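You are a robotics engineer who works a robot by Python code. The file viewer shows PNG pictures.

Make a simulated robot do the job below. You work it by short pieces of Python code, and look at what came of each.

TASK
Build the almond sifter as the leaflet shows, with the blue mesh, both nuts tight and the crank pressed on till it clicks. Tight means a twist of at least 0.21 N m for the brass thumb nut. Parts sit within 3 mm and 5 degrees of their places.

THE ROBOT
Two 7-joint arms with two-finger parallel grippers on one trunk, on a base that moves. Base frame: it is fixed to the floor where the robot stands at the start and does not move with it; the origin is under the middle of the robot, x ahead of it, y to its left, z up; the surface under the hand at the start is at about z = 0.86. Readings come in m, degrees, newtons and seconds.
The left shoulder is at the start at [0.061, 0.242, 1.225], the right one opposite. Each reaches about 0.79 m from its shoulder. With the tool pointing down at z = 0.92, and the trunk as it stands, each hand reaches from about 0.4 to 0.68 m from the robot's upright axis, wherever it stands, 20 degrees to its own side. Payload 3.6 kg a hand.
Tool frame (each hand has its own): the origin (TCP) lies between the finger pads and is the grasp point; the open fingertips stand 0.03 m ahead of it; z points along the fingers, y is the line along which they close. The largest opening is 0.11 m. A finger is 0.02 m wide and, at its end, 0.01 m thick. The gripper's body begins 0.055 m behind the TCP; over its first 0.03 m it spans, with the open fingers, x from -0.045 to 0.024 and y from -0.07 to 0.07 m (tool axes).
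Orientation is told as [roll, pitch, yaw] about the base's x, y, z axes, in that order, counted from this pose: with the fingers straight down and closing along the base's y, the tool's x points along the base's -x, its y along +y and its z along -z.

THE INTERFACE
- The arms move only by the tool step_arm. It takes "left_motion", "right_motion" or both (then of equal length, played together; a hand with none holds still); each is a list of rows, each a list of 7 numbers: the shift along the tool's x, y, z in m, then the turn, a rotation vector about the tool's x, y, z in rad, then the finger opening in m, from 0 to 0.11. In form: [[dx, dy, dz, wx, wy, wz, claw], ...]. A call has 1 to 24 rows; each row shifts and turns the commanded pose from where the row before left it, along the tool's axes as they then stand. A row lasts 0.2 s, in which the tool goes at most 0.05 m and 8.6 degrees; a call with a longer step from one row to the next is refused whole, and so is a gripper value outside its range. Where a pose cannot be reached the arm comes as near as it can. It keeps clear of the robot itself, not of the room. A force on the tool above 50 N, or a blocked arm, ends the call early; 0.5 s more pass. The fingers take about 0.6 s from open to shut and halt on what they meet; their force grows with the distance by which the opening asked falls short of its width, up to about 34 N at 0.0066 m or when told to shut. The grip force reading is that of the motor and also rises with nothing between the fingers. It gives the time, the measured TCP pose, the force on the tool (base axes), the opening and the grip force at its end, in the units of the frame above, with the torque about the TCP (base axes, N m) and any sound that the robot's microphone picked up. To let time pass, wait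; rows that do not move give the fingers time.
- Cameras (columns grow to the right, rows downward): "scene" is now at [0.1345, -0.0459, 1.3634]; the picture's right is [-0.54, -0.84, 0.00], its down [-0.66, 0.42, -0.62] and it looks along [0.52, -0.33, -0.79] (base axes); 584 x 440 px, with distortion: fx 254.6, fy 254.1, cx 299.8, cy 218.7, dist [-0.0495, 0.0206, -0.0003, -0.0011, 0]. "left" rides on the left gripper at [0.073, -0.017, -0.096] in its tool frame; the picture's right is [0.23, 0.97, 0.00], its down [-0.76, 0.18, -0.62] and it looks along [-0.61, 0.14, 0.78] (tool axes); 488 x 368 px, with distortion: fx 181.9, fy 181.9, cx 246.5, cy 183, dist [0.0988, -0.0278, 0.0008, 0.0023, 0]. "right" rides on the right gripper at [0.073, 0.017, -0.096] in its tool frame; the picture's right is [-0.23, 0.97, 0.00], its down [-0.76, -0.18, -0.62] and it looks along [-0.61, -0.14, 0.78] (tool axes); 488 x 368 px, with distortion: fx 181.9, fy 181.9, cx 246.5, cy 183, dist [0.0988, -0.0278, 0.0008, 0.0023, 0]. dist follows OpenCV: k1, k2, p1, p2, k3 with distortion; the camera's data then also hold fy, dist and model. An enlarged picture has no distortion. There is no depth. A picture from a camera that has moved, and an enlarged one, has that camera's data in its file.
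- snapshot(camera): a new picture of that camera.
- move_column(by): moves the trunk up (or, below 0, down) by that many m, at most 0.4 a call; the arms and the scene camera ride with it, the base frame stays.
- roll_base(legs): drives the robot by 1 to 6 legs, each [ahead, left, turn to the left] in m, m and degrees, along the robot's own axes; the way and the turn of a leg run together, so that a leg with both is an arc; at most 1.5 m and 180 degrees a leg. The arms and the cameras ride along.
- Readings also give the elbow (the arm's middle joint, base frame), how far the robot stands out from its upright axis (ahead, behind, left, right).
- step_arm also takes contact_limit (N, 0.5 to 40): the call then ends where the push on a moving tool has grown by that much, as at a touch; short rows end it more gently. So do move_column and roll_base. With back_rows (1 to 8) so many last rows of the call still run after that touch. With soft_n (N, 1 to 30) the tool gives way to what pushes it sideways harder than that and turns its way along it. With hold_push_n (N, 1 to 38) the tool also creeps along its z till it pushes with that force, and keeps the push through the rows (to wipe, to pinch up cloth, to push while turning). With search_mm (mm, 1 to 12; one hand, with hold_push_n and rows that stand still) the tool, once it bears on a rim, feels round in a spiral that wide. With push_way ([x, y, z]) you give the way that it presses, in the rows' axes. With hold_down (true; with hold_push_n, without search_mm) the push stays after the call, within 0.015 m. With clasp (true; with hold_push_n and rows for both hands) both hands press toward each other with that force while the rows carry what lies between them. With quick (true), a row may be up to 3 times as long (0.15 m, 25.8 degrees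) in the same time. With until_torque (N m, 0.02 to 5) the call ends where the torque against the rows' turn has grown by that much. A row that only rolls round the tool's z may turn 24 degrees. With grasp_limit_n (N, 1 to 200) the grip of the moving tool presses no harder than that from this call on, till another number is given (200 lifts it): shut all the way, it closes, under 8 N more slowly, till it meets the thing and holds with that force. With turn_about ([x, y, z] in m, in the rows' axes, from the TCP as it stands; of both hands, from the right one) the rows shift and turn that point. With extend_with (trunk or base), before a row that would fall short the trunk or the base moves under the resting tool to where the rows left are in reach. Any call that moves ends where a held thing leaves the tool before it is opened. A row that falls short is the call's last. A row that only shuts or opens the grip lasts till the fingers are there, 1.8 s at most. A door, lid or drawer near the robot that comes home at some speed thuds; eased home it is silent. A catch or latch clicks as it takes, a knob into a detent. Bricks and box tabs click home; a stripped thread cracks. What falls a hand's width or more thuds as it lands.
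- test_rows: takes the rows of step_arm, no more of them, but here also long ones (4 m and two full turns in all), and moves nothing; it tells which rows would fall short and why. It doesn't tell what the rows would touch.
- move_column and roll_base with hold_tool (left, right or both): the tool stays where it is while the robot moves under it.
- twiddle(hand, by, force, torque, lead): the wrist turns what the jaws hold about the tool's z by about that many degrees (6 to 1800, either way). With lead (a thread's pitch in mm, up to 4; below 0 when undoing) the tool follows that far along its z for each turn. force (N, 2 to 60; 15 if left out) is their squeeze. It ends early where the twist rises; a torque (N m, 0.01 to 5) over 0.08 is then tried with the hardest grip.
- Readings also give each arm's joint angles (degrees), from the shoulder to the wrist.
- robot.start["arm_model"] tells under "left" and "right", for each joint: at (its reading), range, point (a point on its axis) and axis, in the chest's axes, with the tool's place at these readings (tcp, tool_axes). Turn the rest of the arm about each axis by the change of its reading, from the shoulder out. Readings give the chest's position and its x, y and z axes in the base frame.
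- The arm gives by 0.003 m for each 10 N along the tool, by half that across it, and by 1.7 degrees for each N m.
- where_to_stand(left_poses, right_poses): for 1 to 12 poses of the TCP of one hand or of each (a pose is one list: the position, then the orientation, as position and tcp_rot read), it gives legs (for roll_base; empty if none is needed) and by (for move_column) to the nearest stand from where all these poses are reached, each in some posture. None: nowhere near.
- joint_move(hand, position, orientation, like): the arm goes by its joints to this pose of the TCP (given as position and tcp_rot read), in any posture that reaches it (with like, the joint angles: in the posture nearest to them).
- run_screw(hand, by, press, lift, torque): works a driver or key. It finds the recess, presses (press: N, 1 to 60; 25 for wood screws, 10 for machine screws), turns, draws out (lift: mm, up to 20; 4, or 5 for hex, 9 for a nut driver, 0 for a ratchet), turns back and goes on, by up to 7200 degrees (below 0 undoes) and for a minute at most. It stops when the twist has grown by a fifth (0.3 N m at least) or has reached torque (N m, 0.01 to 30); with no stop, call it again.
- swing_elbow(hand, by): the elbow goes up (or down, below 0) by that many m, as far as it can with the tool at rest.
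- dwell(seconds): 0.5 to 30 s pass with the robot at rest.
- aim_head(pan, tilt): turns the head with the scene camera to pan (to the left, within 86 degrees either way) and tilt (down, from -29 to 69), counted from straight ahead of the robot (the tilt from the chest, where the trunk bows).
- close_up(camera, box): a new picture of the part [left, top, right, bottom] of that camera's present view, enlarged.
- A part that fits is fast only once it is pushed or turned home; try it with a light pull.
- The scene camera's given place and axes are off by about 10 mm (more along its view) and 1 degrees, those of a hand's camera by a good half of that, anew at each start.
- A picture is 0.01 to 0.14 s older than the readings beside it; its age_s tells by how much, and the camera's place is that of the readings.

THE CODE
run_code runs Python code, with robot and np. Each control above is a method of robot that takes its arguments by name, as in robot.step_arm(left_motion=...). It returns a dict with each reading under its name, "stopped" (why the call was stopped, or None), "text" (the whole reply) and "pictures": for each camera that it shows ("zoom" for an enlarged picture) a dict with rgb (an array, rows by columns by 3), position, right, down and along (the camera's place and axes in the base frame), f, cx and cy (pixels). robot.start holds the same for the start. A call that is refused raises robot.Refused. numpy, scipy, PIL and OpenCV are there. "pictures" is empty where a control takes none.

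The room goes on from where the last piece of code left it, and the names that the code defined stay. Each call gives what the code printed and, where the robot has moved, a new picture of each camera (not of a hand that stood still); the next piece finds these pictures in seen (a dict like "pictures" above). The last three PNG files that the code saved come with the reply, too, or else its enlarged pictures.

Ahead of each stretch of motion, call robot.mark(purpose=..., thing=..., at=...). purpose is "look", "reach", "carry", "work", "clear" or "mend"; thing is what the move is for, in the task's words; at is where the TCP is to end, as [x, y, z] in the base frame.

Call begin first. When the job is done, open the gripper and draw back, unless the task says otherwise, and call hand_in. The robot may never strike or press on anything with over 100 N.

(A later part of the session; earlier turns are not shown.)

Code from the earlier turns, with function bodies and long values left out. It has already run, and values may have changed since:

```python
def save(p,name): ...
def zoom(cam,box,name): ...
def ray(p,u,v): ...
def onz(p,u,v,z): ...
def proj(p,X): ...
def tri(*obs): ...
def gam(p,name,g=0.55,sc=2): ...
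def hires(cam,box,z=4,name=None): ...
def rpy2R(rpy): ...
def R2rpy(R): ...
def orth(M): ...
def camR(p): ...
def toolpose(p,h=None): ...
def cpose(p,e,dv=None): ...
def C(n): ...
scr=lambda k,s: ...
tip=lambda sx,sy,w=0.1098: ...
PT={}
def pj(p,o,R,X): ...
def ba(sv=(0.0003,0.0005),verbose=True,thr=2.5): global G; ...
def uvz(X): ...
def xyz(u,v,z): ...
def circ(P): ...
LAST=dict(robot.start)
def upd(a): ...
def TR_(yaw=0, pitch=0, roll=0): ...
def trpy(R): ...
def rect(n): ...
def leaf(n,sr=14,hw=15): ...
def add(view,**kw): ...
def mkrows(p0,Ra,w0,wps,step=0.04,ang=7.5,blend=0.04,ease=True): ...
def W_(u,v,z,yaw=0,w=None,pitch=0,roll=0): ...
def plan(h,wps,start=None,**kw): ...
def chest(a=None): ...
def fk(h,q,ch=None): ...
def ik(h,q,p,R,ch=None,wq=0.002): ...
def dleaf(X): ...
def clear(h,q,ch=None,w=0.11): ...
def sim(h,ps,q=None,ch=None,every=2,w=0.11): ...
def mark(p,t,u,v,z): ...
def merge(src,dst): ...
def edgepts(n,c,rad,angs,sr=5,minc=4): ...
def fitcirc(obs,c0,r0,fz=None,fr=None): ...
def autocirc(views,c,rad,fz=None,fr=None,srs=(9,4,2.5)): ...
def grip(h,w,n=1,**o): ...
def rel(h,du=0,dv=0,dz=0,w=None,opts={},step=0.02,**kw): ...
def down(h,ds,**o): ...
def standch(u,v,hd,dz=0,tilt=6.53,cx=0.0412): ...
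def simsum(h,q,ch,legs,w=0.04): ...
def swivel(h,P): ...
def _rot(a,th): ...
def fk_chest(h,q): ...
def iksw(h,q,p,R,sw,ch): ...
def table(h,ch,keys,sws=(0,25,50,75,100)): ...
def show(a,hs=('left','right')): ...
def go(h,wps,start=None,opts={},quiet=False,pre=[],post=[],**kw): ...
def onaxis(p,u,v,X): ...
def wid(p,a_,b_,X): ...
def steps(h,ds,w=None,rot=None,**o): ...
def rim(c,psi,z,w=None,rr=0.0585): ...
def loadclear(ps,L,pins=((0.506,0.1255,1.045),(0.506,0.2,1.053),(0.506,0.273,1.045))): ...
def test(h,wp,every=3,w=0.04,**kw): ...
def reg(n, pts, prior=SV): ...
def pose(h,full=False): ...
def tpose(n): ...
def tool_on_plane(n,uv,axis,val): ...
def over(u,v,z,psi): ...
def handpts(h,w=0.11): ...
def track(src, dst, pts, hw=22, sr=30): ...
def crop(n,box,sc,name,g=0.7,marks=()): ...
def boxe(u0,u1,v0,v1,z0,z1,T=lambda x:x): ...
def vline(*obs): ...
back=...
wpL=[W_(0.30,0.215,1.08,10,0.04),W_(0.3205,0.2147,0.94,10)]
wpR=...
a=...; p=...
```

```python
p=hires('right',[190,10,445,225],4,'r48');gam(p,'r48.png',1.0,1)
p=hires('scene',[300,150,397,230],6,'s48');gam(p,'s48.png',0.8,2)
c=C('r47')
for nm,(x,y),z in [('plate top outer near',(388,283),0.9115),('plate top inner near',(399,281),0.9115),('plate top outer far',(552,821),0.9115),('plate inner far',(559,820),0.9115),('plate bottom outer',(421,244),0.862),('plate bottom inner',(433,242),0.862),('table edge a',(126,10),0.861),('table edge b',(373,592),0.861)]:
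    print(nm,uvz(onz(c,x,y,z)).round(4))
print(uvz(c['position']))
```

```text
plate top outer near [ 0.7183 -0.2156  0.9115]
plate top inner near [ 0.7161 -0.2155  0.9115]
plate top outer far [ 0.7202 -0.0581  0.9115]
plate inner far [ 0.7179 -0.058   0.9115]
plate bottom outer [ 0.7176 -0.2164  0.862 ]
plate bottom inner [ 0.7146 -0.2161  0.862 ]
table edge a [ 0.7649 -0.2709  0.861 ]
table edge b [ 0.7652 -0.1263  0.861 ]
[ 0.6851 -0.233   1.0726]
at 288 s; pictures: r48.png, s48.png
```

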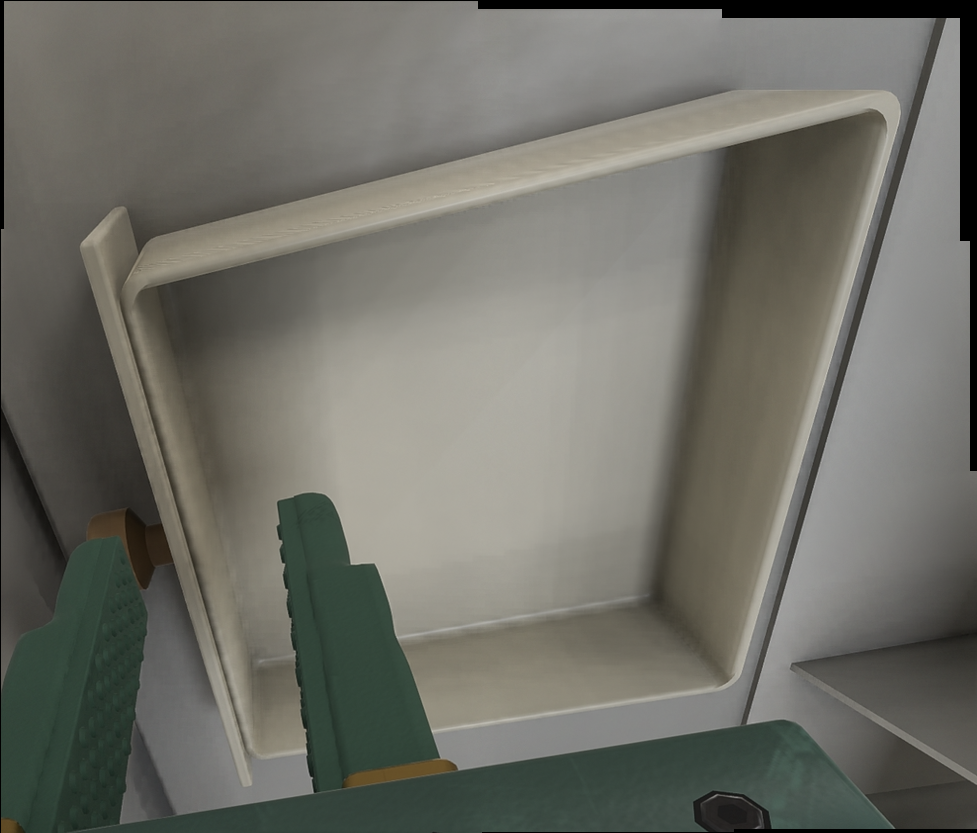

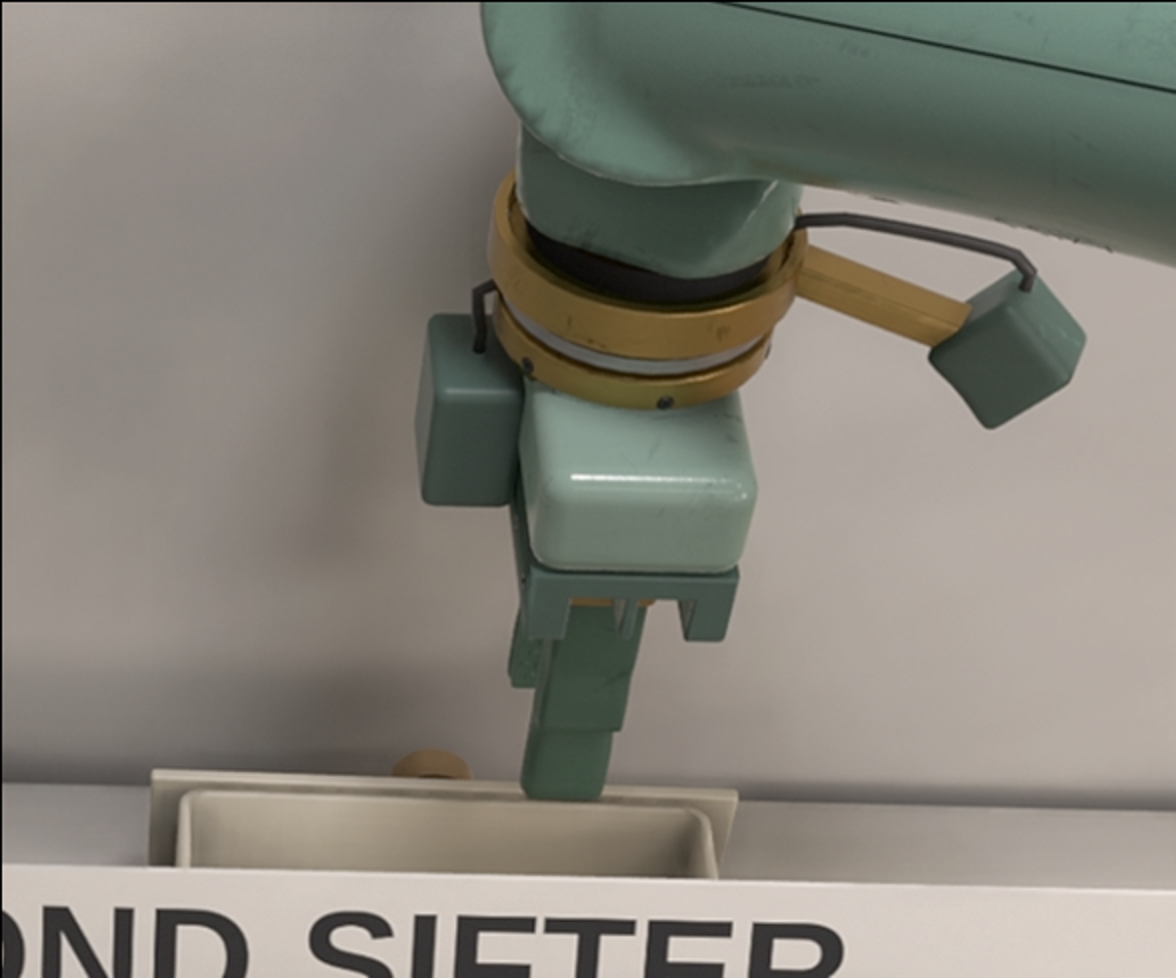

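```python
c=C('r48');s=C('s48')
for nm,a_,b_ in [('near top outer',(80,246),(738/2,791/2)),('far top outer',(244,785),(153/2,769/2))]:
    X,e=tri((c,*a_),(s,*b_));print(nm,uvz(X).round(4),e)
for z in (0.906,0.908,0.910):
    print(z)
    for nm,xy in [('near in a',(150,287)),('near in b',(865,112)),('far out a',(268,757)),('far out b',(722,689)),('back out a',(897,135)),('back out b',(741,672)),('front in a',(133,308)),('front in b',(250,742))]:
        print('  ',nm,uvz(onz(c,*xy,z)).round(4))
for nm,xy in [('near bottom out a',(160,235)),('near bottom out b',(728,91))]:
    print(nm,uvz(onz(c,*xy,0.862)).round(4))
for nm,xy in [('far floor a',(258,663)),('far floor b',(650,597))]:
    print(nm,uvz(onz(c,*xy,0.864)).round(4))
crop('r48',[60,190,220,330],6,'a.png',1.0);crop('r48',[800,70,930,190],6,'b.png',1.0);crop('r48',[200,640,320,800],6,'c.png',1.0)
```

```text
near top outer [ 0.7184 -0.2163  0.9097] [0.7, 0.7]
far top outer [ 0.7208 -0.057   0.9105] [0.0, 0.0]
0.906
   near in a [ 0.7081 -0.2049  0.906 ]
   near in b [ 0.573  -0.2024  0.906 ]
   far out a [ 0.7113 -0.0635  0.906 ]
   far out b [ 0.5731 -0.0608  0.906 ]
   back out a [ 0.5662 -0.1973  0.906 ]
   back out b [ 0.5689 -0.0665  0.906 ]
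   front in a [ 0.7127 -0.2019  0.906 ]
   front in b [ 0.7155 -0.0715  0.906 ]
0.908
   near in a [ 0.7078 -0.2052  0.908 ]
   near in b [ 0.5744 -0.2028  0.908 ]
   far out a [ 0.711  -0.0655  0.908 ]
   far out b [ 0.5744 -0.0629  0.908 ]
   back out a [ 0.5677 -0.1977  0.908 ]
   back out b [ 0.5703 -0.0685  0.908 ]
   front in a [ 0.7124 -0.2023  0.908 ]
   front in b [ 0.7152 -0.0734  0.908 ]
0.91
   near in a [ 0.7075 -0.2056  0.91  ]
   near in b [ 0.5757 -0.2031  0.91  ]
   far out a [ 0.7107 -0.0676  0.91  ]
   far out b [ 0.5758 -0.0649  0.91  ]
   back out a [ 0.5691 -0.1982  0.91  ]
   back out b [ 0.5716 -0.0705  0.91  ]
   front in a [ 0.7121 -0.2026  0.91  ]
   front in b [ 0.7148 -0.0754  0.91  ]
near bottom out a [ 0.7082 -0.2082  0.862 ]
near bottom out b [ 0.5747 -0.2057  0.862 ]
far floor a [ 0.7119 -0.0696  0.864 ]
far floor b [ 0.5762 -0.067   0.864 ]
at 288 s; pictures: a.png, b.png, c.png
```

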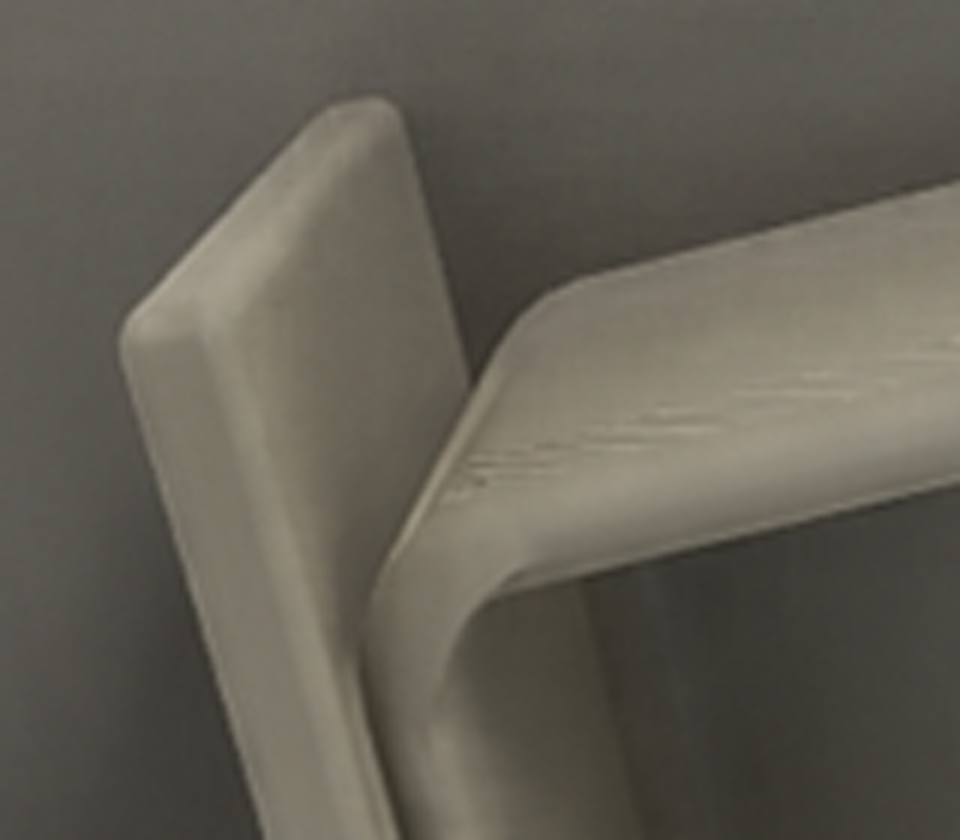

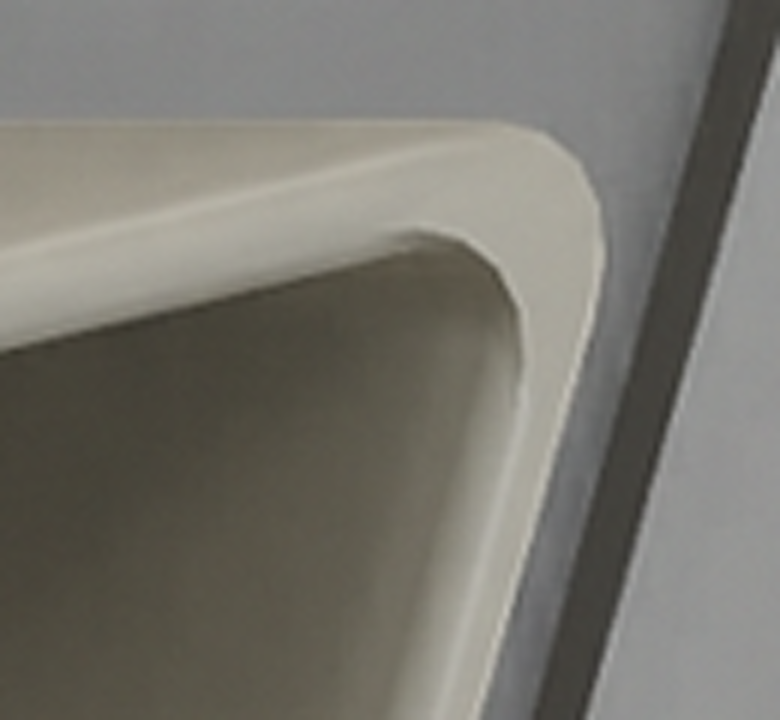

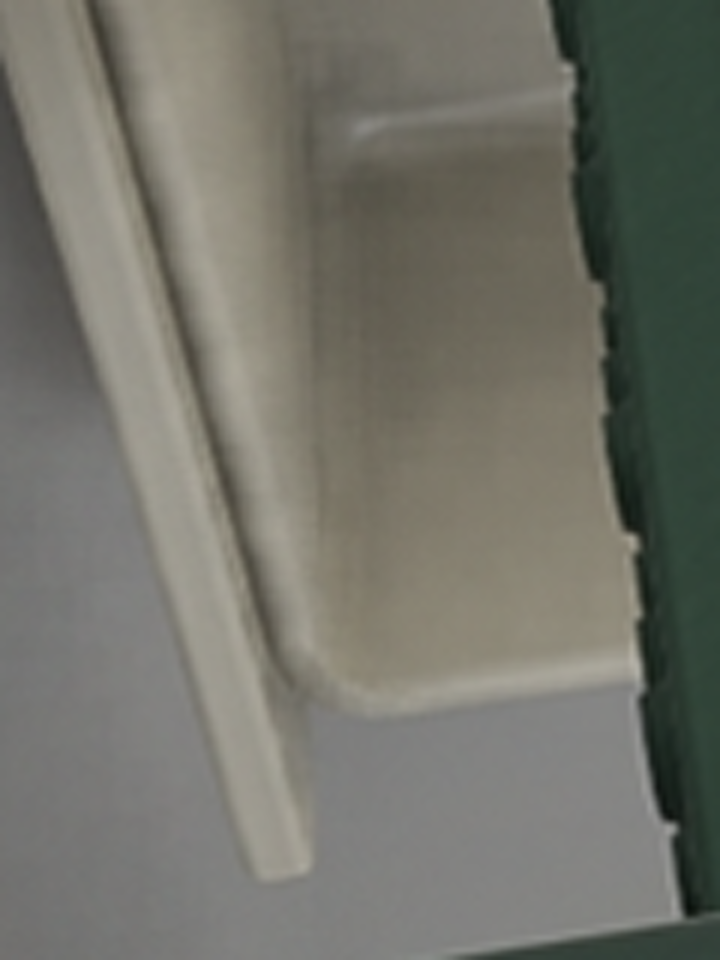

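```python
mark('reach','drawer',0.7135,-0.1625,0.911)
a=go('right',[W_(0.7115,-0.1625,0.95,89.0),W_(0.7135,-0.1625,0.911,89.0)],step=0.015,blend=0.015,opts=dict(contact_limit=4))
p=hires('right',[110,0,380,225],4,'r49');gam(p,'r49.png',0.8,1)
p=hires('scene',[300,160,397,235],6,'s49');gam(p,'s49.png',0.8,2)
print(clear('right',a['right_joint angles'],w=0.03))
```

```text
t 291.2 ["right joints allow a turn about the tool's z of: [210.0, -130.0]"]
right cam/read/fk [ 0.7131 -0.1633  0.9116][ 0.2  0.  88.8] [ 0.7124 -0.1633  0.911 ][ 0.2 -0.2 88.9] [ 0.7137 -0.162   0.9117][ 0.2 -0.1 88.9]
   F [0.3 0.5 0. ] T [ 0.04  0.02 -0.03] w 0.0301 0.0 elbow [ 0.468 -0.248  1.23 ] q [49.0, 46.2, -58.6, 32.9, 97.8, -77.5, -42.3]
{'up': np.float64(0.05183351439809752), 'fore': np.float64(0.03599526026884356), 'wr': np.float64(0.17685697715822957), 'hand': np.float64(0.19949394148273797), 'wall': np.float64(0.004444637952662811)}
at 291 s; pictures: scene, right, r49.png, s49.png
```

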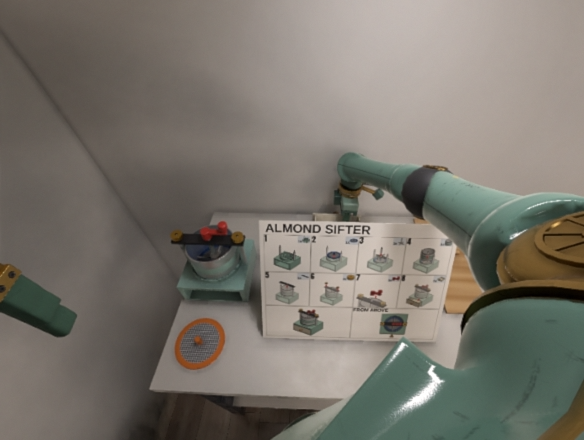

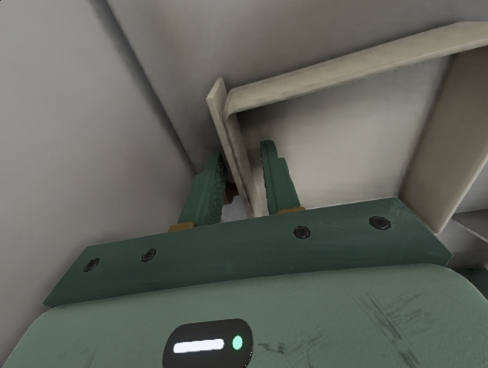

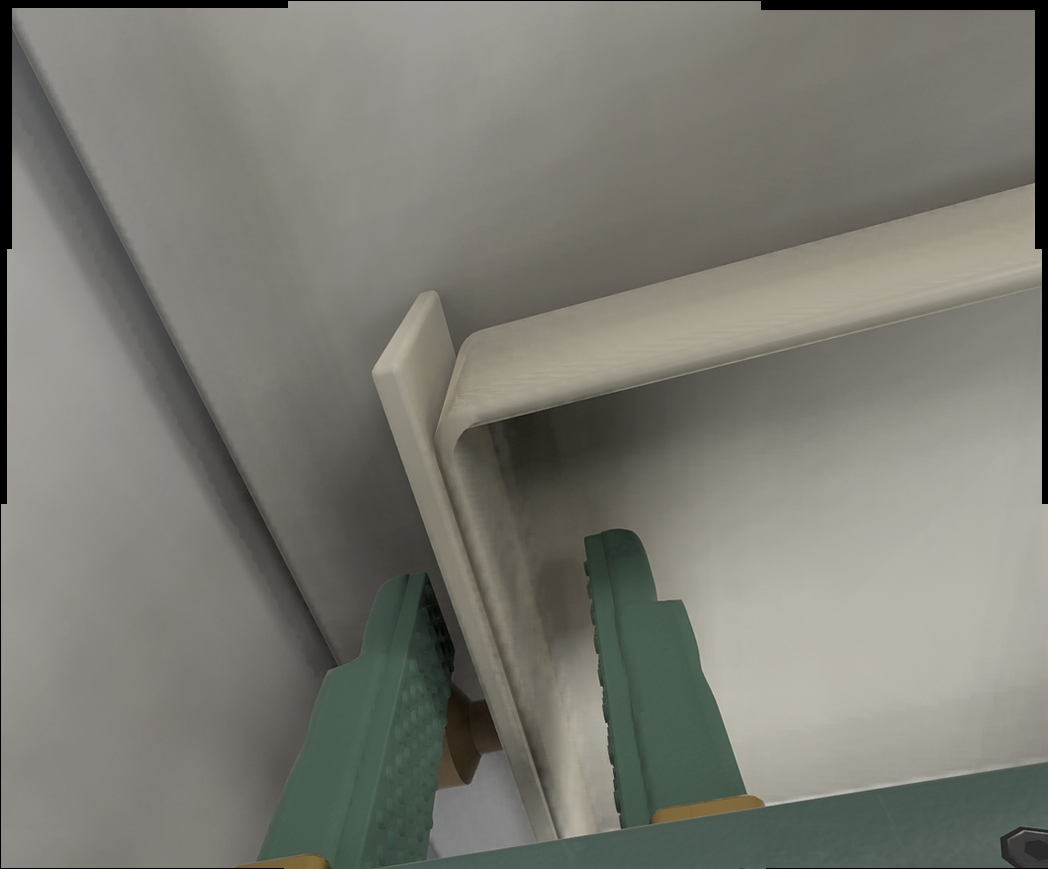

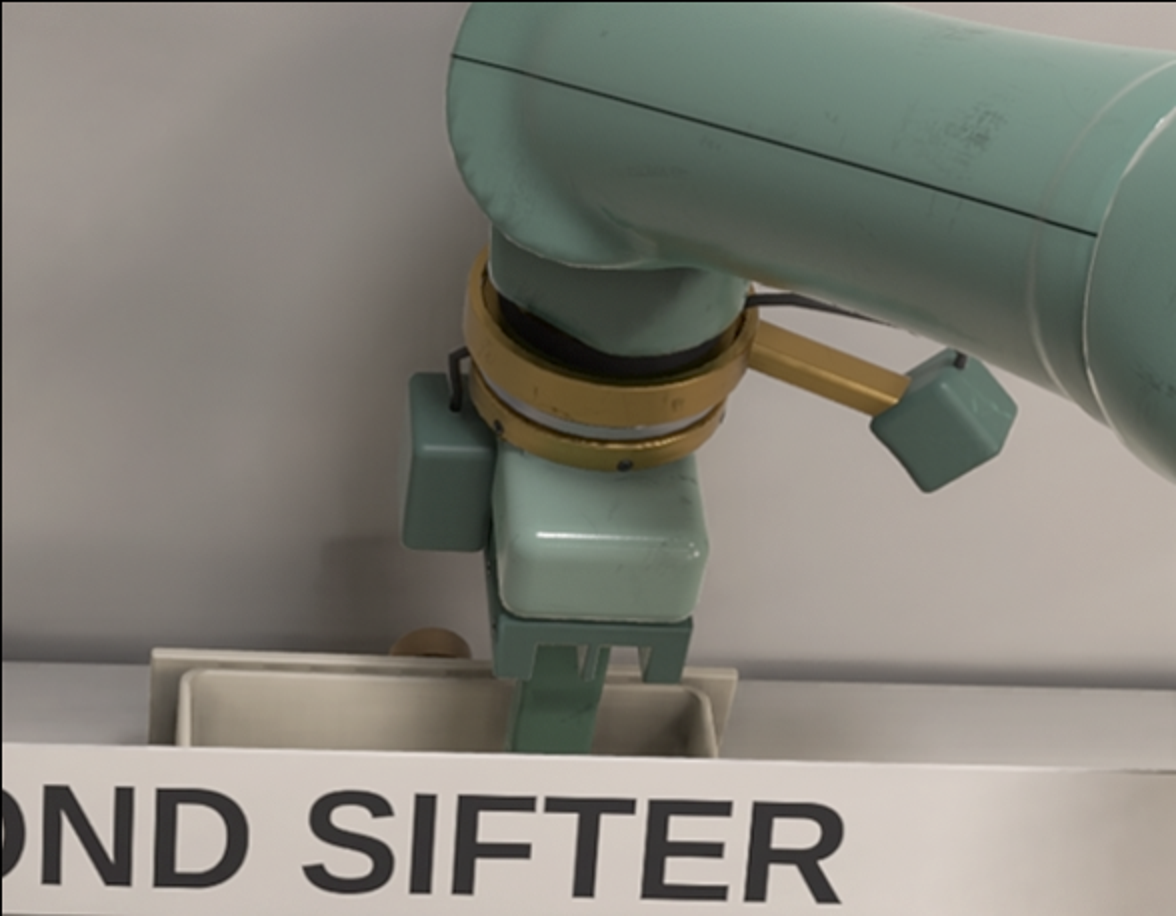

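```python
a=grip('right',0.0);show(a,('right',))
p=hires('right',[180,0,488,250],4,'r50');gam(p,'r50.png',0.9,1)
p=hires('scene',[300,160,397,235],6,'s50');gam(p,'s50.png',0.8,2)
```

```text
t 292.2 ["right joints allow a turn about the tool's z of: [210.0, -130.0]"]
right cam/read/fk [ 0.7135 -0.1628  0.9119][ 0.1  0.  88.8] [ 0.7126 -0.1628  0.9112][ 0.2 -0.2 88.9] [ 0.7138 -0.1625  0.9117][ 0.2 -0.1 88.9]
   F [-0.4 -0.9 -0.5] T [ 0.05 -0.01  0.  ] w 0.0068 33.7 elbow [ 0.47  -0.249  1.226] q [49.0, 46.2, -58.6, 32.8, 97.8, -77.5, -42.4]
at 292 s; pictures: scene, right, r50.png, s50.png
```

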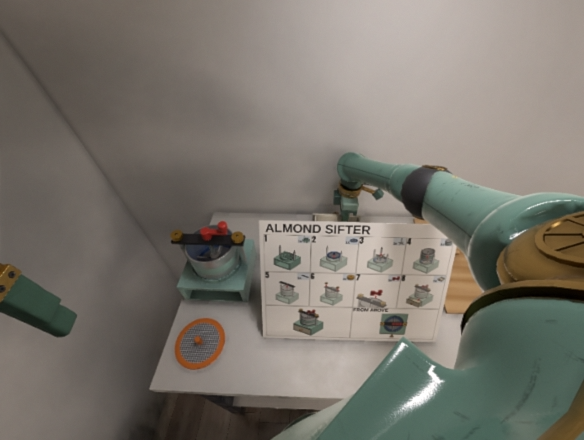

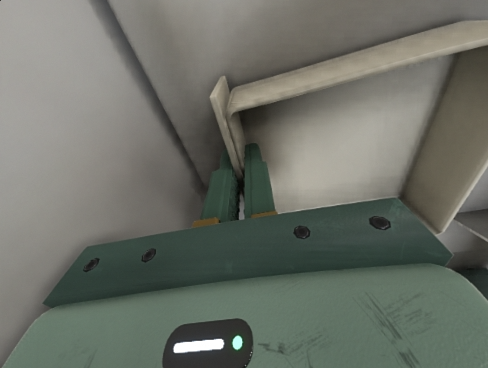

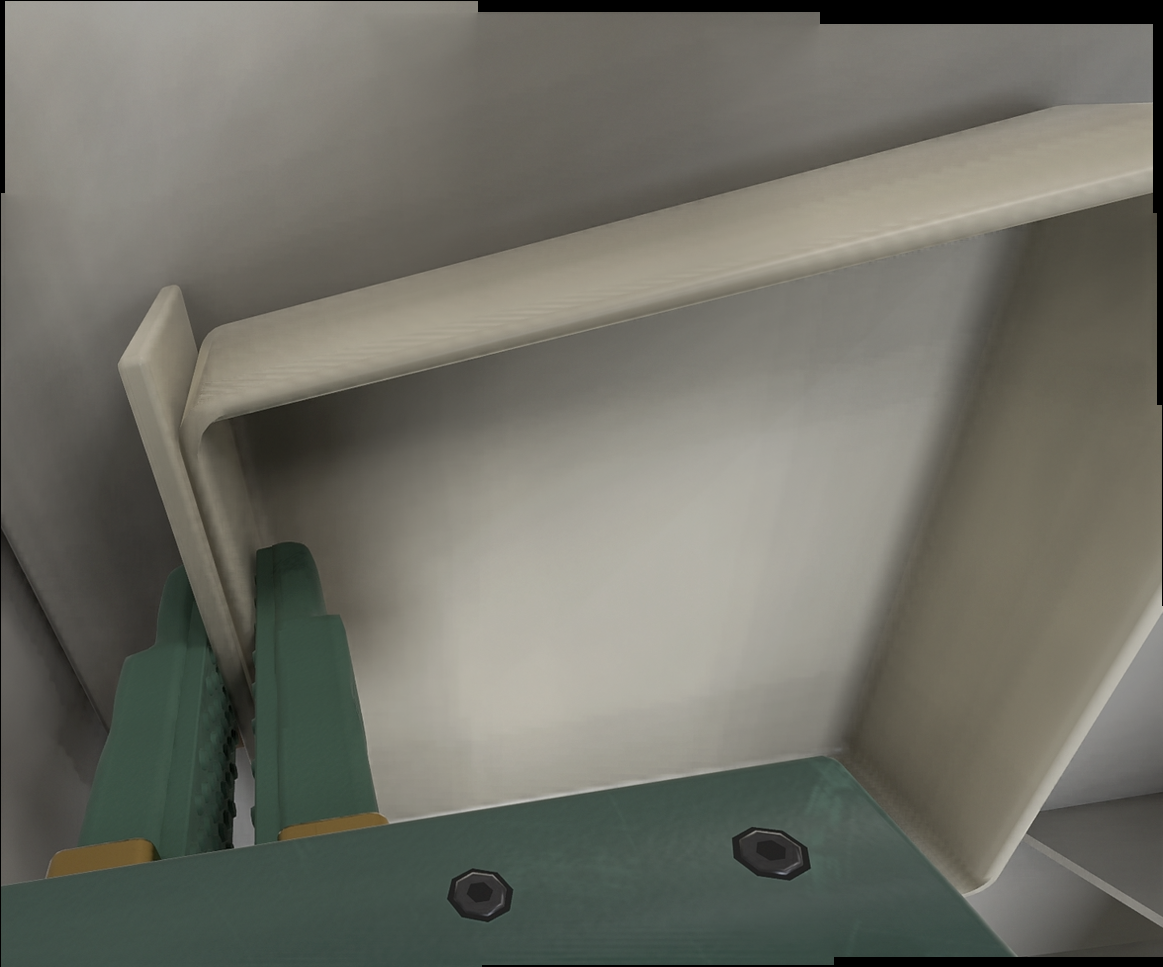

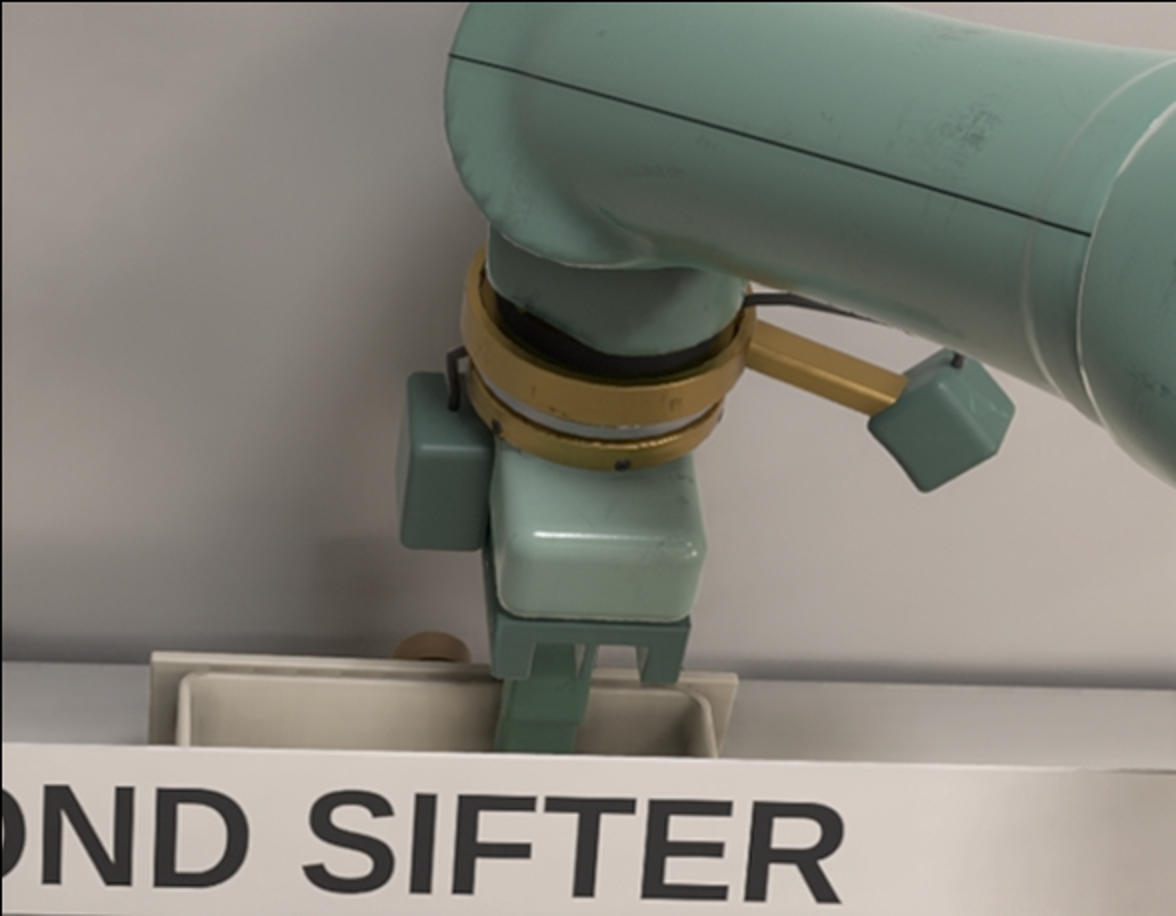

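```python
c=C('r50');t0,R0=tpose('r50')
def intool(x,y,z): return ((onz(c,x,y,z)-t0)@R0).round(4)
print('plate top outer',intool(118,365,0.910),'plate bottom',intool(166,286,0.862),intool(178,285,0.862))
print('near top in',intool(222,418,0.9075),intool(1152,193,0.9075));print('near bottom out',intool(225,325,0.862),intool(1055,106,0.862))
print('back out',intool(1161,617,0.9075),intool(1000,878,0.9075))
DX0,DX1,DY1,DZ0,DZ1=-0.0977,0.0453,0.1475,0.0042,0.0505
LD=np.array([(x,y,z) for x in np.linspace(DX0,DX1,8) for y in np.linspace(0,DY1,8) for z in (DZ0,DZ1)]+[(x,0,z) for x in (-0.1065,0.054) for z in (0,0.05)]+[(-0.026,-0.036,z) for z in (0.015,0.037)])
def armclear(h,ps,L):
    q=LAST[h+'_joint angles'];out=[]
    for p,R in ps:
        q,e=ik(h,q,p,R,None);t,R_,P=fk(h,q,None);X=p+L@R.T
        seg=np.vstack([P[1]+np.linspace(0,1,20)[:,None]*(P[3]-P[1]),P[3]+np.linspace(0,1,20)[:,None]*(P[5]-P[3])])
        out.append(np.linalg.norm(X[:,None]-seg[None],axis=2).min()-0.06)
    print('load to arm',np.min(out).round(3),np.argmin(out))
wpC=[W_(0.705,-0.163,1.0,89),W_(0.70,-0.14,1.22,93),W_(0.55,0.02,1.23,170),W_(0.33,0.17,1.21,250),W_(0.262,0.226,1.08,270),W_(0.262,0.226,0.925,270)]
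ok=test('right',wpC,every=2,w=0.01);rows,ps=plan('right',wpC)
loadclear(ps,LD,pins=((0.506,0.1255,1.05),(0.506,0.152,1.087),(0.506,0.2,1.065),(0.506,0.273,1.05),(0.446,0.2,1.02),(0.464,0.158,1.02),(0.464,0.242,1.02)));armclear('right',ps,LD)
```

```text
plate top outer [ 0.0531 -0.0035  0.0019] plate bottom [ 0.0543 -0.0018  0.0499] [0.054  0.0003 0.05  ]
near top in [0.043  0.0073 0.0045] [0.0426 0.1188 0.0047]
near bottom out [0.0458 0.0068 0.05  ] [0.0459 0.1422 0.0503]
back out [-0.0237  0.1497  0.0048] [-0.0937  0.15    0.0047]
0 [ 0.713 -0.163  0.918] 0.0 [ 48.  48. -58.  37.  98. -79. -67.] elb [ 0.47 -0.25  1.23] {'up': 0.054, 'fore': 0.039, 'wr': 0.175, 'hand': 0.191, 'wall': 0.001}
2 [ 0.71  -0.163  0.943] 0.0 [ 48.  53. -58.  46.  99. -82. -75.] elb [ 0.47 -0.28  1.24] {'up': 0.066, 'fore': 0.053, 'wr': 0.172, 'hand': 0.179, 'wall': -0.001}
4 [ 0.708 -0.163  0.969] 0.0 [ 48.  57. -57.  53. 100. -86. -85.] elb [ 0.47 -0.3   1.25] {'up': 0.077, 'fore': 0.067, 'wr': 0.17, 'hand': 0.173, 'wall': -0.017}
6 [ 0.706 -0.163  0.996] 0.0 [ 49.  60. -57.  60. 102. -90. -95.] elb [ 0.47 -0.31  1.27] {'up': 0.09, 'fore': 0.082, 'wr': 0.167, 'hand': 0.165, 'wall': -0.027}
8 [ 0.704 -0.157  1.059] 0.0 [  53.   65.  -56.   68.  107. -100.  -91.] elb [ 0.47 -0.33  1.29] {'up': 0.115, 'fore': 0.116, 'wr': 0.17, 'hand': 0.164, 'wall': -0.027}
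10 [ 0.702 -0.149  1.137] 0.0 [  62.   68.  -56.   73.  115. -113.  -83.] elb [ 0.48 -0.33  1.32] {'up': 0.142, 'fore': 0.149, 'wr': 0.197, 'hand': 0.184, 'wall': -0.026}
12 [ 0.698 -0.138  1.207] 0.0 [  72.   68.  -58.   75.  124. -128.  -74.] elb [ 0.48 -0.33  1.34] {'up': 0.165, 'fore': 0.172, 'wr': 0.235, 'hand': 0.203, 'wall': -0.023}
14 [ 0.673 -0.112  1.222] 0.0 [  74.   67.  -58.   81.  128. -132.  -78.] elb [ 0.49 -0.32  1.35] {'up': 0.167, 'fore': 0.174, 'wr': 0.229, 'hand': 0.188, 'wall': -0.002}
16 [ 0.645 -0.081  1.224] 0.0 [  73.   65.  -57.   88.  131. -133.  -84.] elb [ 0.49 -0.31  1.34] {'up': 0.164, 'fore': 0.171, 'wr': 0.212, 'hand': 0.159, 'wall': 0.021}
18 [ 0.616 -0.051  1.226] 0.0 [  73.   62.  -57.   93.  133. -136.  -90.] elb [ 0.49 -0.3   1.34] {'up': 0.16, 'fore': 0.167, 'wr': 0.198, 'hand': 0.132, 'wall': 0.051}
20 [ 0.588 -0.02   1.227] 0.0 [  74.   59.  -57.   96.  135. -138.  -96.] elb [ 0.5  -0.28  1.33] {'up': 0.155, 'fore': 0.162, 'wr': 0.186, 'hand': 0.109, 'wall': 0.088}
22 [0.559 0.01  1.229] 0.0 [  74.   54.  -57.   99.  136. -141. -101.] elb [ 0.5  -0.26  1.33] {'up': 0.151, 'fore': 0.158, 'wr': 0.177, 'hand': 0.092, 'wall': 0.132}
24 [0.522 0.039 1.227] 0.0 [  74.   50.  -58.  103.  138. -143. -107.] elb [ 0.5  -0.23  1.32] {'up': 0.144, 'fore': 0.151, 'wr': 0.167, 'hand': 0.076, 'wall': 0.189}
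26 [0.482 0.066 1.224] 0.0 [  73.   44.  -58.  106.  139. -145. -112.] elb [ 0.5  -0.2   1.31] {'up': 0.136, 'fore': 0.143, 'wr': 0.161, 'hand': 0.072, 'wall': 0.237}
28 [0.442 0.094 1.22 ] 0.0 [  73.   38.  -59.  108.  140. -147. -117.] elb [ 0.49 -0.17  1.31] {'up': 0.128, 'fore': 0.135, 'wr': 0.165, 'hand': 0.077, 'wall': 0.273}
30 [0.401 0.121 1.216] 0.0 [  73.   31.  -60.  108.  141. -150. -122.] elb [ 0.48 -0.13  1.3 ] {'up': 0.119, 'fore': 0.126, 'wr': 0.179, 'hand': 0.109, 'wall': 0.313}
32 [0.361 0.149 1.213] 0.0 [  72.   23.  -61.  107.  142. -153. -129.] elb [ 0.47 -0.09  1.29] {'up': 0.112, 'fore': 0.119, 'wr': 0.202, 'hand': 0.153, 'wall': 0.356}
34 [0.322 0.177 1.192] 0.0 [  68.   15.  -61.  104.  139. -157. -136.] elb [ 0.44 -0.06  1.26] {'up': 0.094, 'fore': 0.101, 'wr': 0.22, 'hand': 0.19, 'wall': 0.4}
36 [0.288 0.204 1.13 ] 0.0 [  55.    5.  -58.   99.  126. -163. -147.] elb [ 0.38 -0.04  1.2 ] {'up': 0.075, 'fore': 0.082, 'wr': 0.222, 'hand': 0.201, 'wall': 0.434}
38 [0.263 0.225 1.061] 0.0 [  39.   -6.  -49.   90.   99. -162. -171.] elb [ 0.3  -0.04  1.14] {'up': 0.117, 'fore': 0.124, 'wr': 0.223, 'hand': 0.204, 'wall': 0.46}
40 [0.262 0.226 0.984] 4.47 [  33.   -9.  -49.   84.   91. -163. -171.] elb [ 0.27 -0.05  1.12] {'up': 0.135, 'fore': 0.142, 'wr': 0.209, 'hand': 0.178, 'wall': 0.471}
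42 [0.262 0.226 0.925] 4.52 [  92.  -14. -146.   87.   85.  -40. -171.] elb [0.35 0.05 1.35] {'up': 0.213, 'fore': 0.184, 'wr': 0.162, 'hand': 0.15, 'wall': 0.477}
43 right hand would fall short: row 19, 20, 21, 22, 23 (row 19: joint 7 at its end (1 is at the shoulder); short by 0.06 m and 11.0 degrees; the last pose is in reach with the trunk moved by -0.35 m; with extend_with the robot looks for a place from which the rows are in reach)
load: leaflet, wall, pins [0.0432 0.0187 0.0756] [30  7 32]
load to arm 0.078 30
at 292 s; pictures: scene
```

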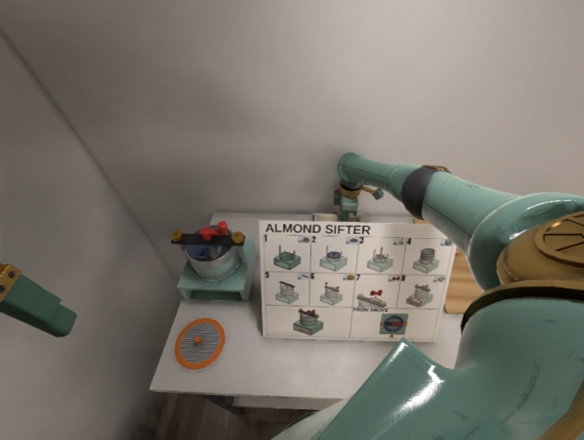

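```python
Rg50=R0.copy();tg50=t0.copy()
R0=np.diag([-1.,1.,-1.])
import types
gl=set()
def names(co):
    s_=set(co.co_names)
    for k in co.co_consts:
        if isinstance(k,types.CodeType): s_|=names(k)
    return s_
for k,v in list(globals().items()):
    if isinstance(v,types.FunctionType) and v.__globals__ is globals():
        gl|={n for n in names(v.__code__) if n in globals() and not callable(globals()[n]) and not isinstance(globals()[n],types.ModuleType)}
print(sorted(gl))
print(trpy(pose('right')[1]),trpy(pose('left')[1]))
wpC=[W_(0.705,-0.163,1.0,89),W_(0.70,-0.14,1.22,93),W_(0.55,0.02,1.23,170),W_(0.33,0.17,1.21,250),W_(0.262,0.226,1.08,270),W_(0.262,0.226,0.925,270)]
DY1=0.1499
LD=np.array([(x,y,z) for x in np.linspace(DX0,DX1,8) for y in np.linspace(0,DY1,8) for z in (DZ0,DZ1)]+[(x,0,z) for x in (-0.1065,0.054) for z in (0,0.05)]+[(-0.026,-0.036,z) for z in (0.015,0.037)])
ok=test('right',wpC,every=2,w=0.01);rows,ps=plan('right',wpC)
PINS=((0.506,0.1255,1.05),(0.506,0.152,1.087),(0.506,0.2,1.065),(0.506,0.273,1.05),(0.446,0.2,1.02),(0.464,0.158,1.02),(0.464,0.242,1.02))
loadclear(ps,LD,pins=PINS);armclear('right',ps,LD)
```

```text
['A', 'AM', 'CAL', 'CL', 'CONS', 'DV', 'EU', 'EV', 'EZ', 'FP', 'G', 'G0', 'GS', 'LAST', 'LH', 'LO', 'LOG', 'LW', 'LX', 'LY', 'MNT', 'OBS', 'PT', 'R0', 'RES', 'S0', 'SIZE', 'TM', 'TOBS', 'V', '_M', 'c', 'robot', 't0', 'x']
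[ 0.186  -0.0893 88.8824] [ 0.0591 -0.1951 11.501 ]
0 [ 0.711 -0.163  0.931] 0.0 [ 48.  51. -59.  42.  99. -80. -36.] elb [ 0.47 -0.27  1.24] {'up': 0.061, 'fore': 0.047, 'wr': 0.173, 'hand': 0.188, 'wall': 0.007}
2 [ 0.705 -0.161  1.01 ] 0.0 [ 51.  62. -59.  62. 104. -91. -23.] elb [ 0.47 -0.32  1.28] {'up': 0.099, 'fore': 0.093, 'wr': 0.167, 'hand': 0.161, 'wall': 0.013}
4 [ 0.703 -0.154  1.088] 0.0 [  58.   67.  -59.   71.  110. -103.  -15.] elb [ 0.48 -0.33  1.31] {'up': 0.129, 'fore': 0.133, 'wr': 0.177, 'hand': 0.16, 'wall': 0.016}
6 [ 0.701 -0.146  1.167] 0.0 [  68.   68.  -59.   74.  119. -118.   -6.] elb [ 0.48 -0.33  1.33] {'up': 0.155, 'fore': 0.162, 'wr': 0.212, 'hand': 0.184, 'wall': 0.017}
8 [ 0.69  -0.13   1.219] 0.0 [  75.   68.  -60.   77.  127. -129.   -2.] elb [ 0.49 -0.33  1.35] {'up': 0.172, 'fore': 0.179, 'wr': 0.239, 'hand': 0.195, 'wall': 0.026}
10 [ 0.662 -0.099  1.223] 0.0 [  75.   67.  -60.   84.  129. -131.   -7.] elb [ 0.49 -0.32  1.35] {'up': 0.169, 'fore': 0.176, 'wr': 0.222, 'hand': 0.169, 'wall': 0.052}
12 [ 0.633 -0.069  1.224] 0.0 [  75.   64.  -59.   90.  131. -133.  -13.] elb [ 0.49 -0.31  1.34] {'up': 0.166, 'fore': 0.173, 'wr': 0.206, 'hand': 0.144, 'wall': 0.08}
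14 [ 0.604 -0.038  1.226] 0.0 [  75.   61.  -59.   94.  133. -135.  -19.] elb [ 0.49 -0.29  1.34] {'up': 0.162, 'fore': 0.169, 'wr': 0.193, 'hand': 0.122, 'wall': 0.09}
16 [ 0.576 -0.007  1.228] 0.0 [  75.   57.  -59.   98.  135. -137.  -25.] elb [ 0.5  -0.27  1.33] {'up': 0.157, 'fore': 0.164, 'wr': 0.182, 'hand': 0.104, 'wall': 0.105}
18 [0.544 0.023 1.229] 0.0 [  75.   53.  -59.  101.  137. -140.  -31.] elb [ 0.5  -0.25  1.33] {'up': 0.152, 'fore': 0.159, 'wr': 0.173, 'hand': 0.088, 'wall': 0.129}
20 [0.505 0.051 1.226] 0.0 [  75.   48.  -59.  105.  138. -142.  -36.] elb [ 0.5  -0.22  1.32] {'up': 0.145, 'fore': 0.152, 'wr': 0.163, 'hand': 0.073, 'wall': 0.164}
22 [0.464 0.079 1.222] 0.0 [  74.   42.  -60.  107.  139. -144.  -41.] elb [ 0.5  -0.19  1.31] {'up': 0.136, 'fore': 0.143, 'wr': 0.161, 'hand': 0.07, 'wall': 0.202}
24 [0.423 0.106 1.218] 0.0 [  74.   35.  -61.  108.  140. -146.  -47.] elb [ 0.49 -0.16  1.31] {'up': 0.127, 'fore': 0.134, 'wr': 0.17, 'hand': 0.088, 'wall': 0.247}
26 [0.383 0.134 1.215] 0.0 [  73.   28.  -62.  108.  140. -149.  -53.] elb [ 0.48 -0.12  1.3 ] {'up': 0.119, 'fore': 0.126, 'wr': 0.189, 'hand': 0.126, 'wall': 0.299}
28 [0.342 0.162 1.21 ] 0.0 [  72.   19.  -62.  106.  140. -153.  -60.] elb [ 0.46 -0.08  1.29] {'up': 0.111, 'fore': 0.118, 'wr': 0.214, 'hand': 0.167, 'wall': 0.357}
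30 [0.306 0.19  1.164] 0.0 [  63.   10.  -60.  102.  133. -158.  -68.] elb [ 0.42 -0.05  1.24] {'up': 0.079, 'fore': 0.086, 'wr': 0.219, 'hand': 0.187, 'wall': 0.409}
32 [0.273 0.217 1.098] 0.0 [  48.   -0.  -55.   94.  116. -163.  -83.] elb [ 0.35 -0.04  1.17] {'up': 0.091, 'fore': 0.098, 'wr': 0.227, 'hand': 0.2, 'wall': 0.445}
34 [0.262 0.226 1.024] 0.0 [  37.   -5.  -51.   86.   83. -145. -112.] elb [ 0.3  -0.05  1.13] {'up': 0.116, 'fore': 0.123, 'wr': 0.209, 'hand': 0.187, 'wall': 0.457}
36 [0.262 0.226 0.945] 0.0 [  35.   -4.  -56.   76.   66. -120. -130.] elb [ 0.3  -0.06  1.12] {'up': 0.113, 'fore': 0.12, 'wr': 0.18, 'hand': 0.163, 'wall': 0.457}
37 [0.262 0.226 0.925] 0.0 [  35.   -4.  -58.   72.   63. -115. -133.] elb [ 0.29 -0.06  1.12] {'up': 0.114, 'fore': 0.121, 'wr': 0.173, 'hand': 0.158, 'wall': 0.457}
38 every row is in reach
load: leaflet, wall, pins [0.0401 0.0272 0.0338] [27  0 33]
load to arm 0.051 28
at 292 s; pictures: scene
```

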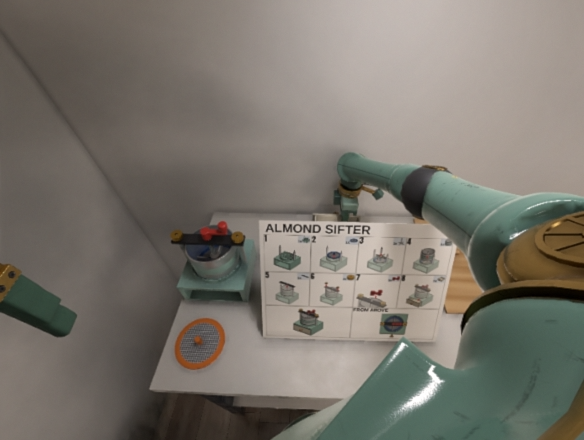

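```python
mark('carry','drawer',0.64,-0.076,1.226)
wp1=[W_(0.705,-0.163,1.0,89),W_(0.70,-0.14,1.22,93),W_(0.64,-0.076,1.226,124)]
if test('right',wp1,every=0,step=0.035):
    a=go('right',wp1,step=0.035)
    p=hires('right',[180,0,488,250],4,'r51');gam(p,'r51.png',0.9,1)
    p=hires('scene',[220,40,380,190],4,'s51');gam(p,'s51.png',0.8,1)
```

```text
14 every row is in reach
t 295.5 ["right joints allow a turn about the tool's z of: [190.0, -180.0]"]
right cam/read/fk [ 0.6403 -0.0747  1.226 ][ -0.1   0.5 124.3] [ 0.641  -0.0741  1.2249][ -0.1   0.4 124.2] [ 0.6405 -0.0746  1.2265][ -0.2   0.4 124.1]
   F [-0.2  0.6 -2.6] T [ 0.   -0.12 -0.01] w 0.0068 33.5 elbow [ 0.491 -0.312  1.342] q [75.0, 64.7, -59.1, 88.4, 131.0, -133.4, -11.2]
at 295 s; pictures: scene, right, r51.png, s51.png
```

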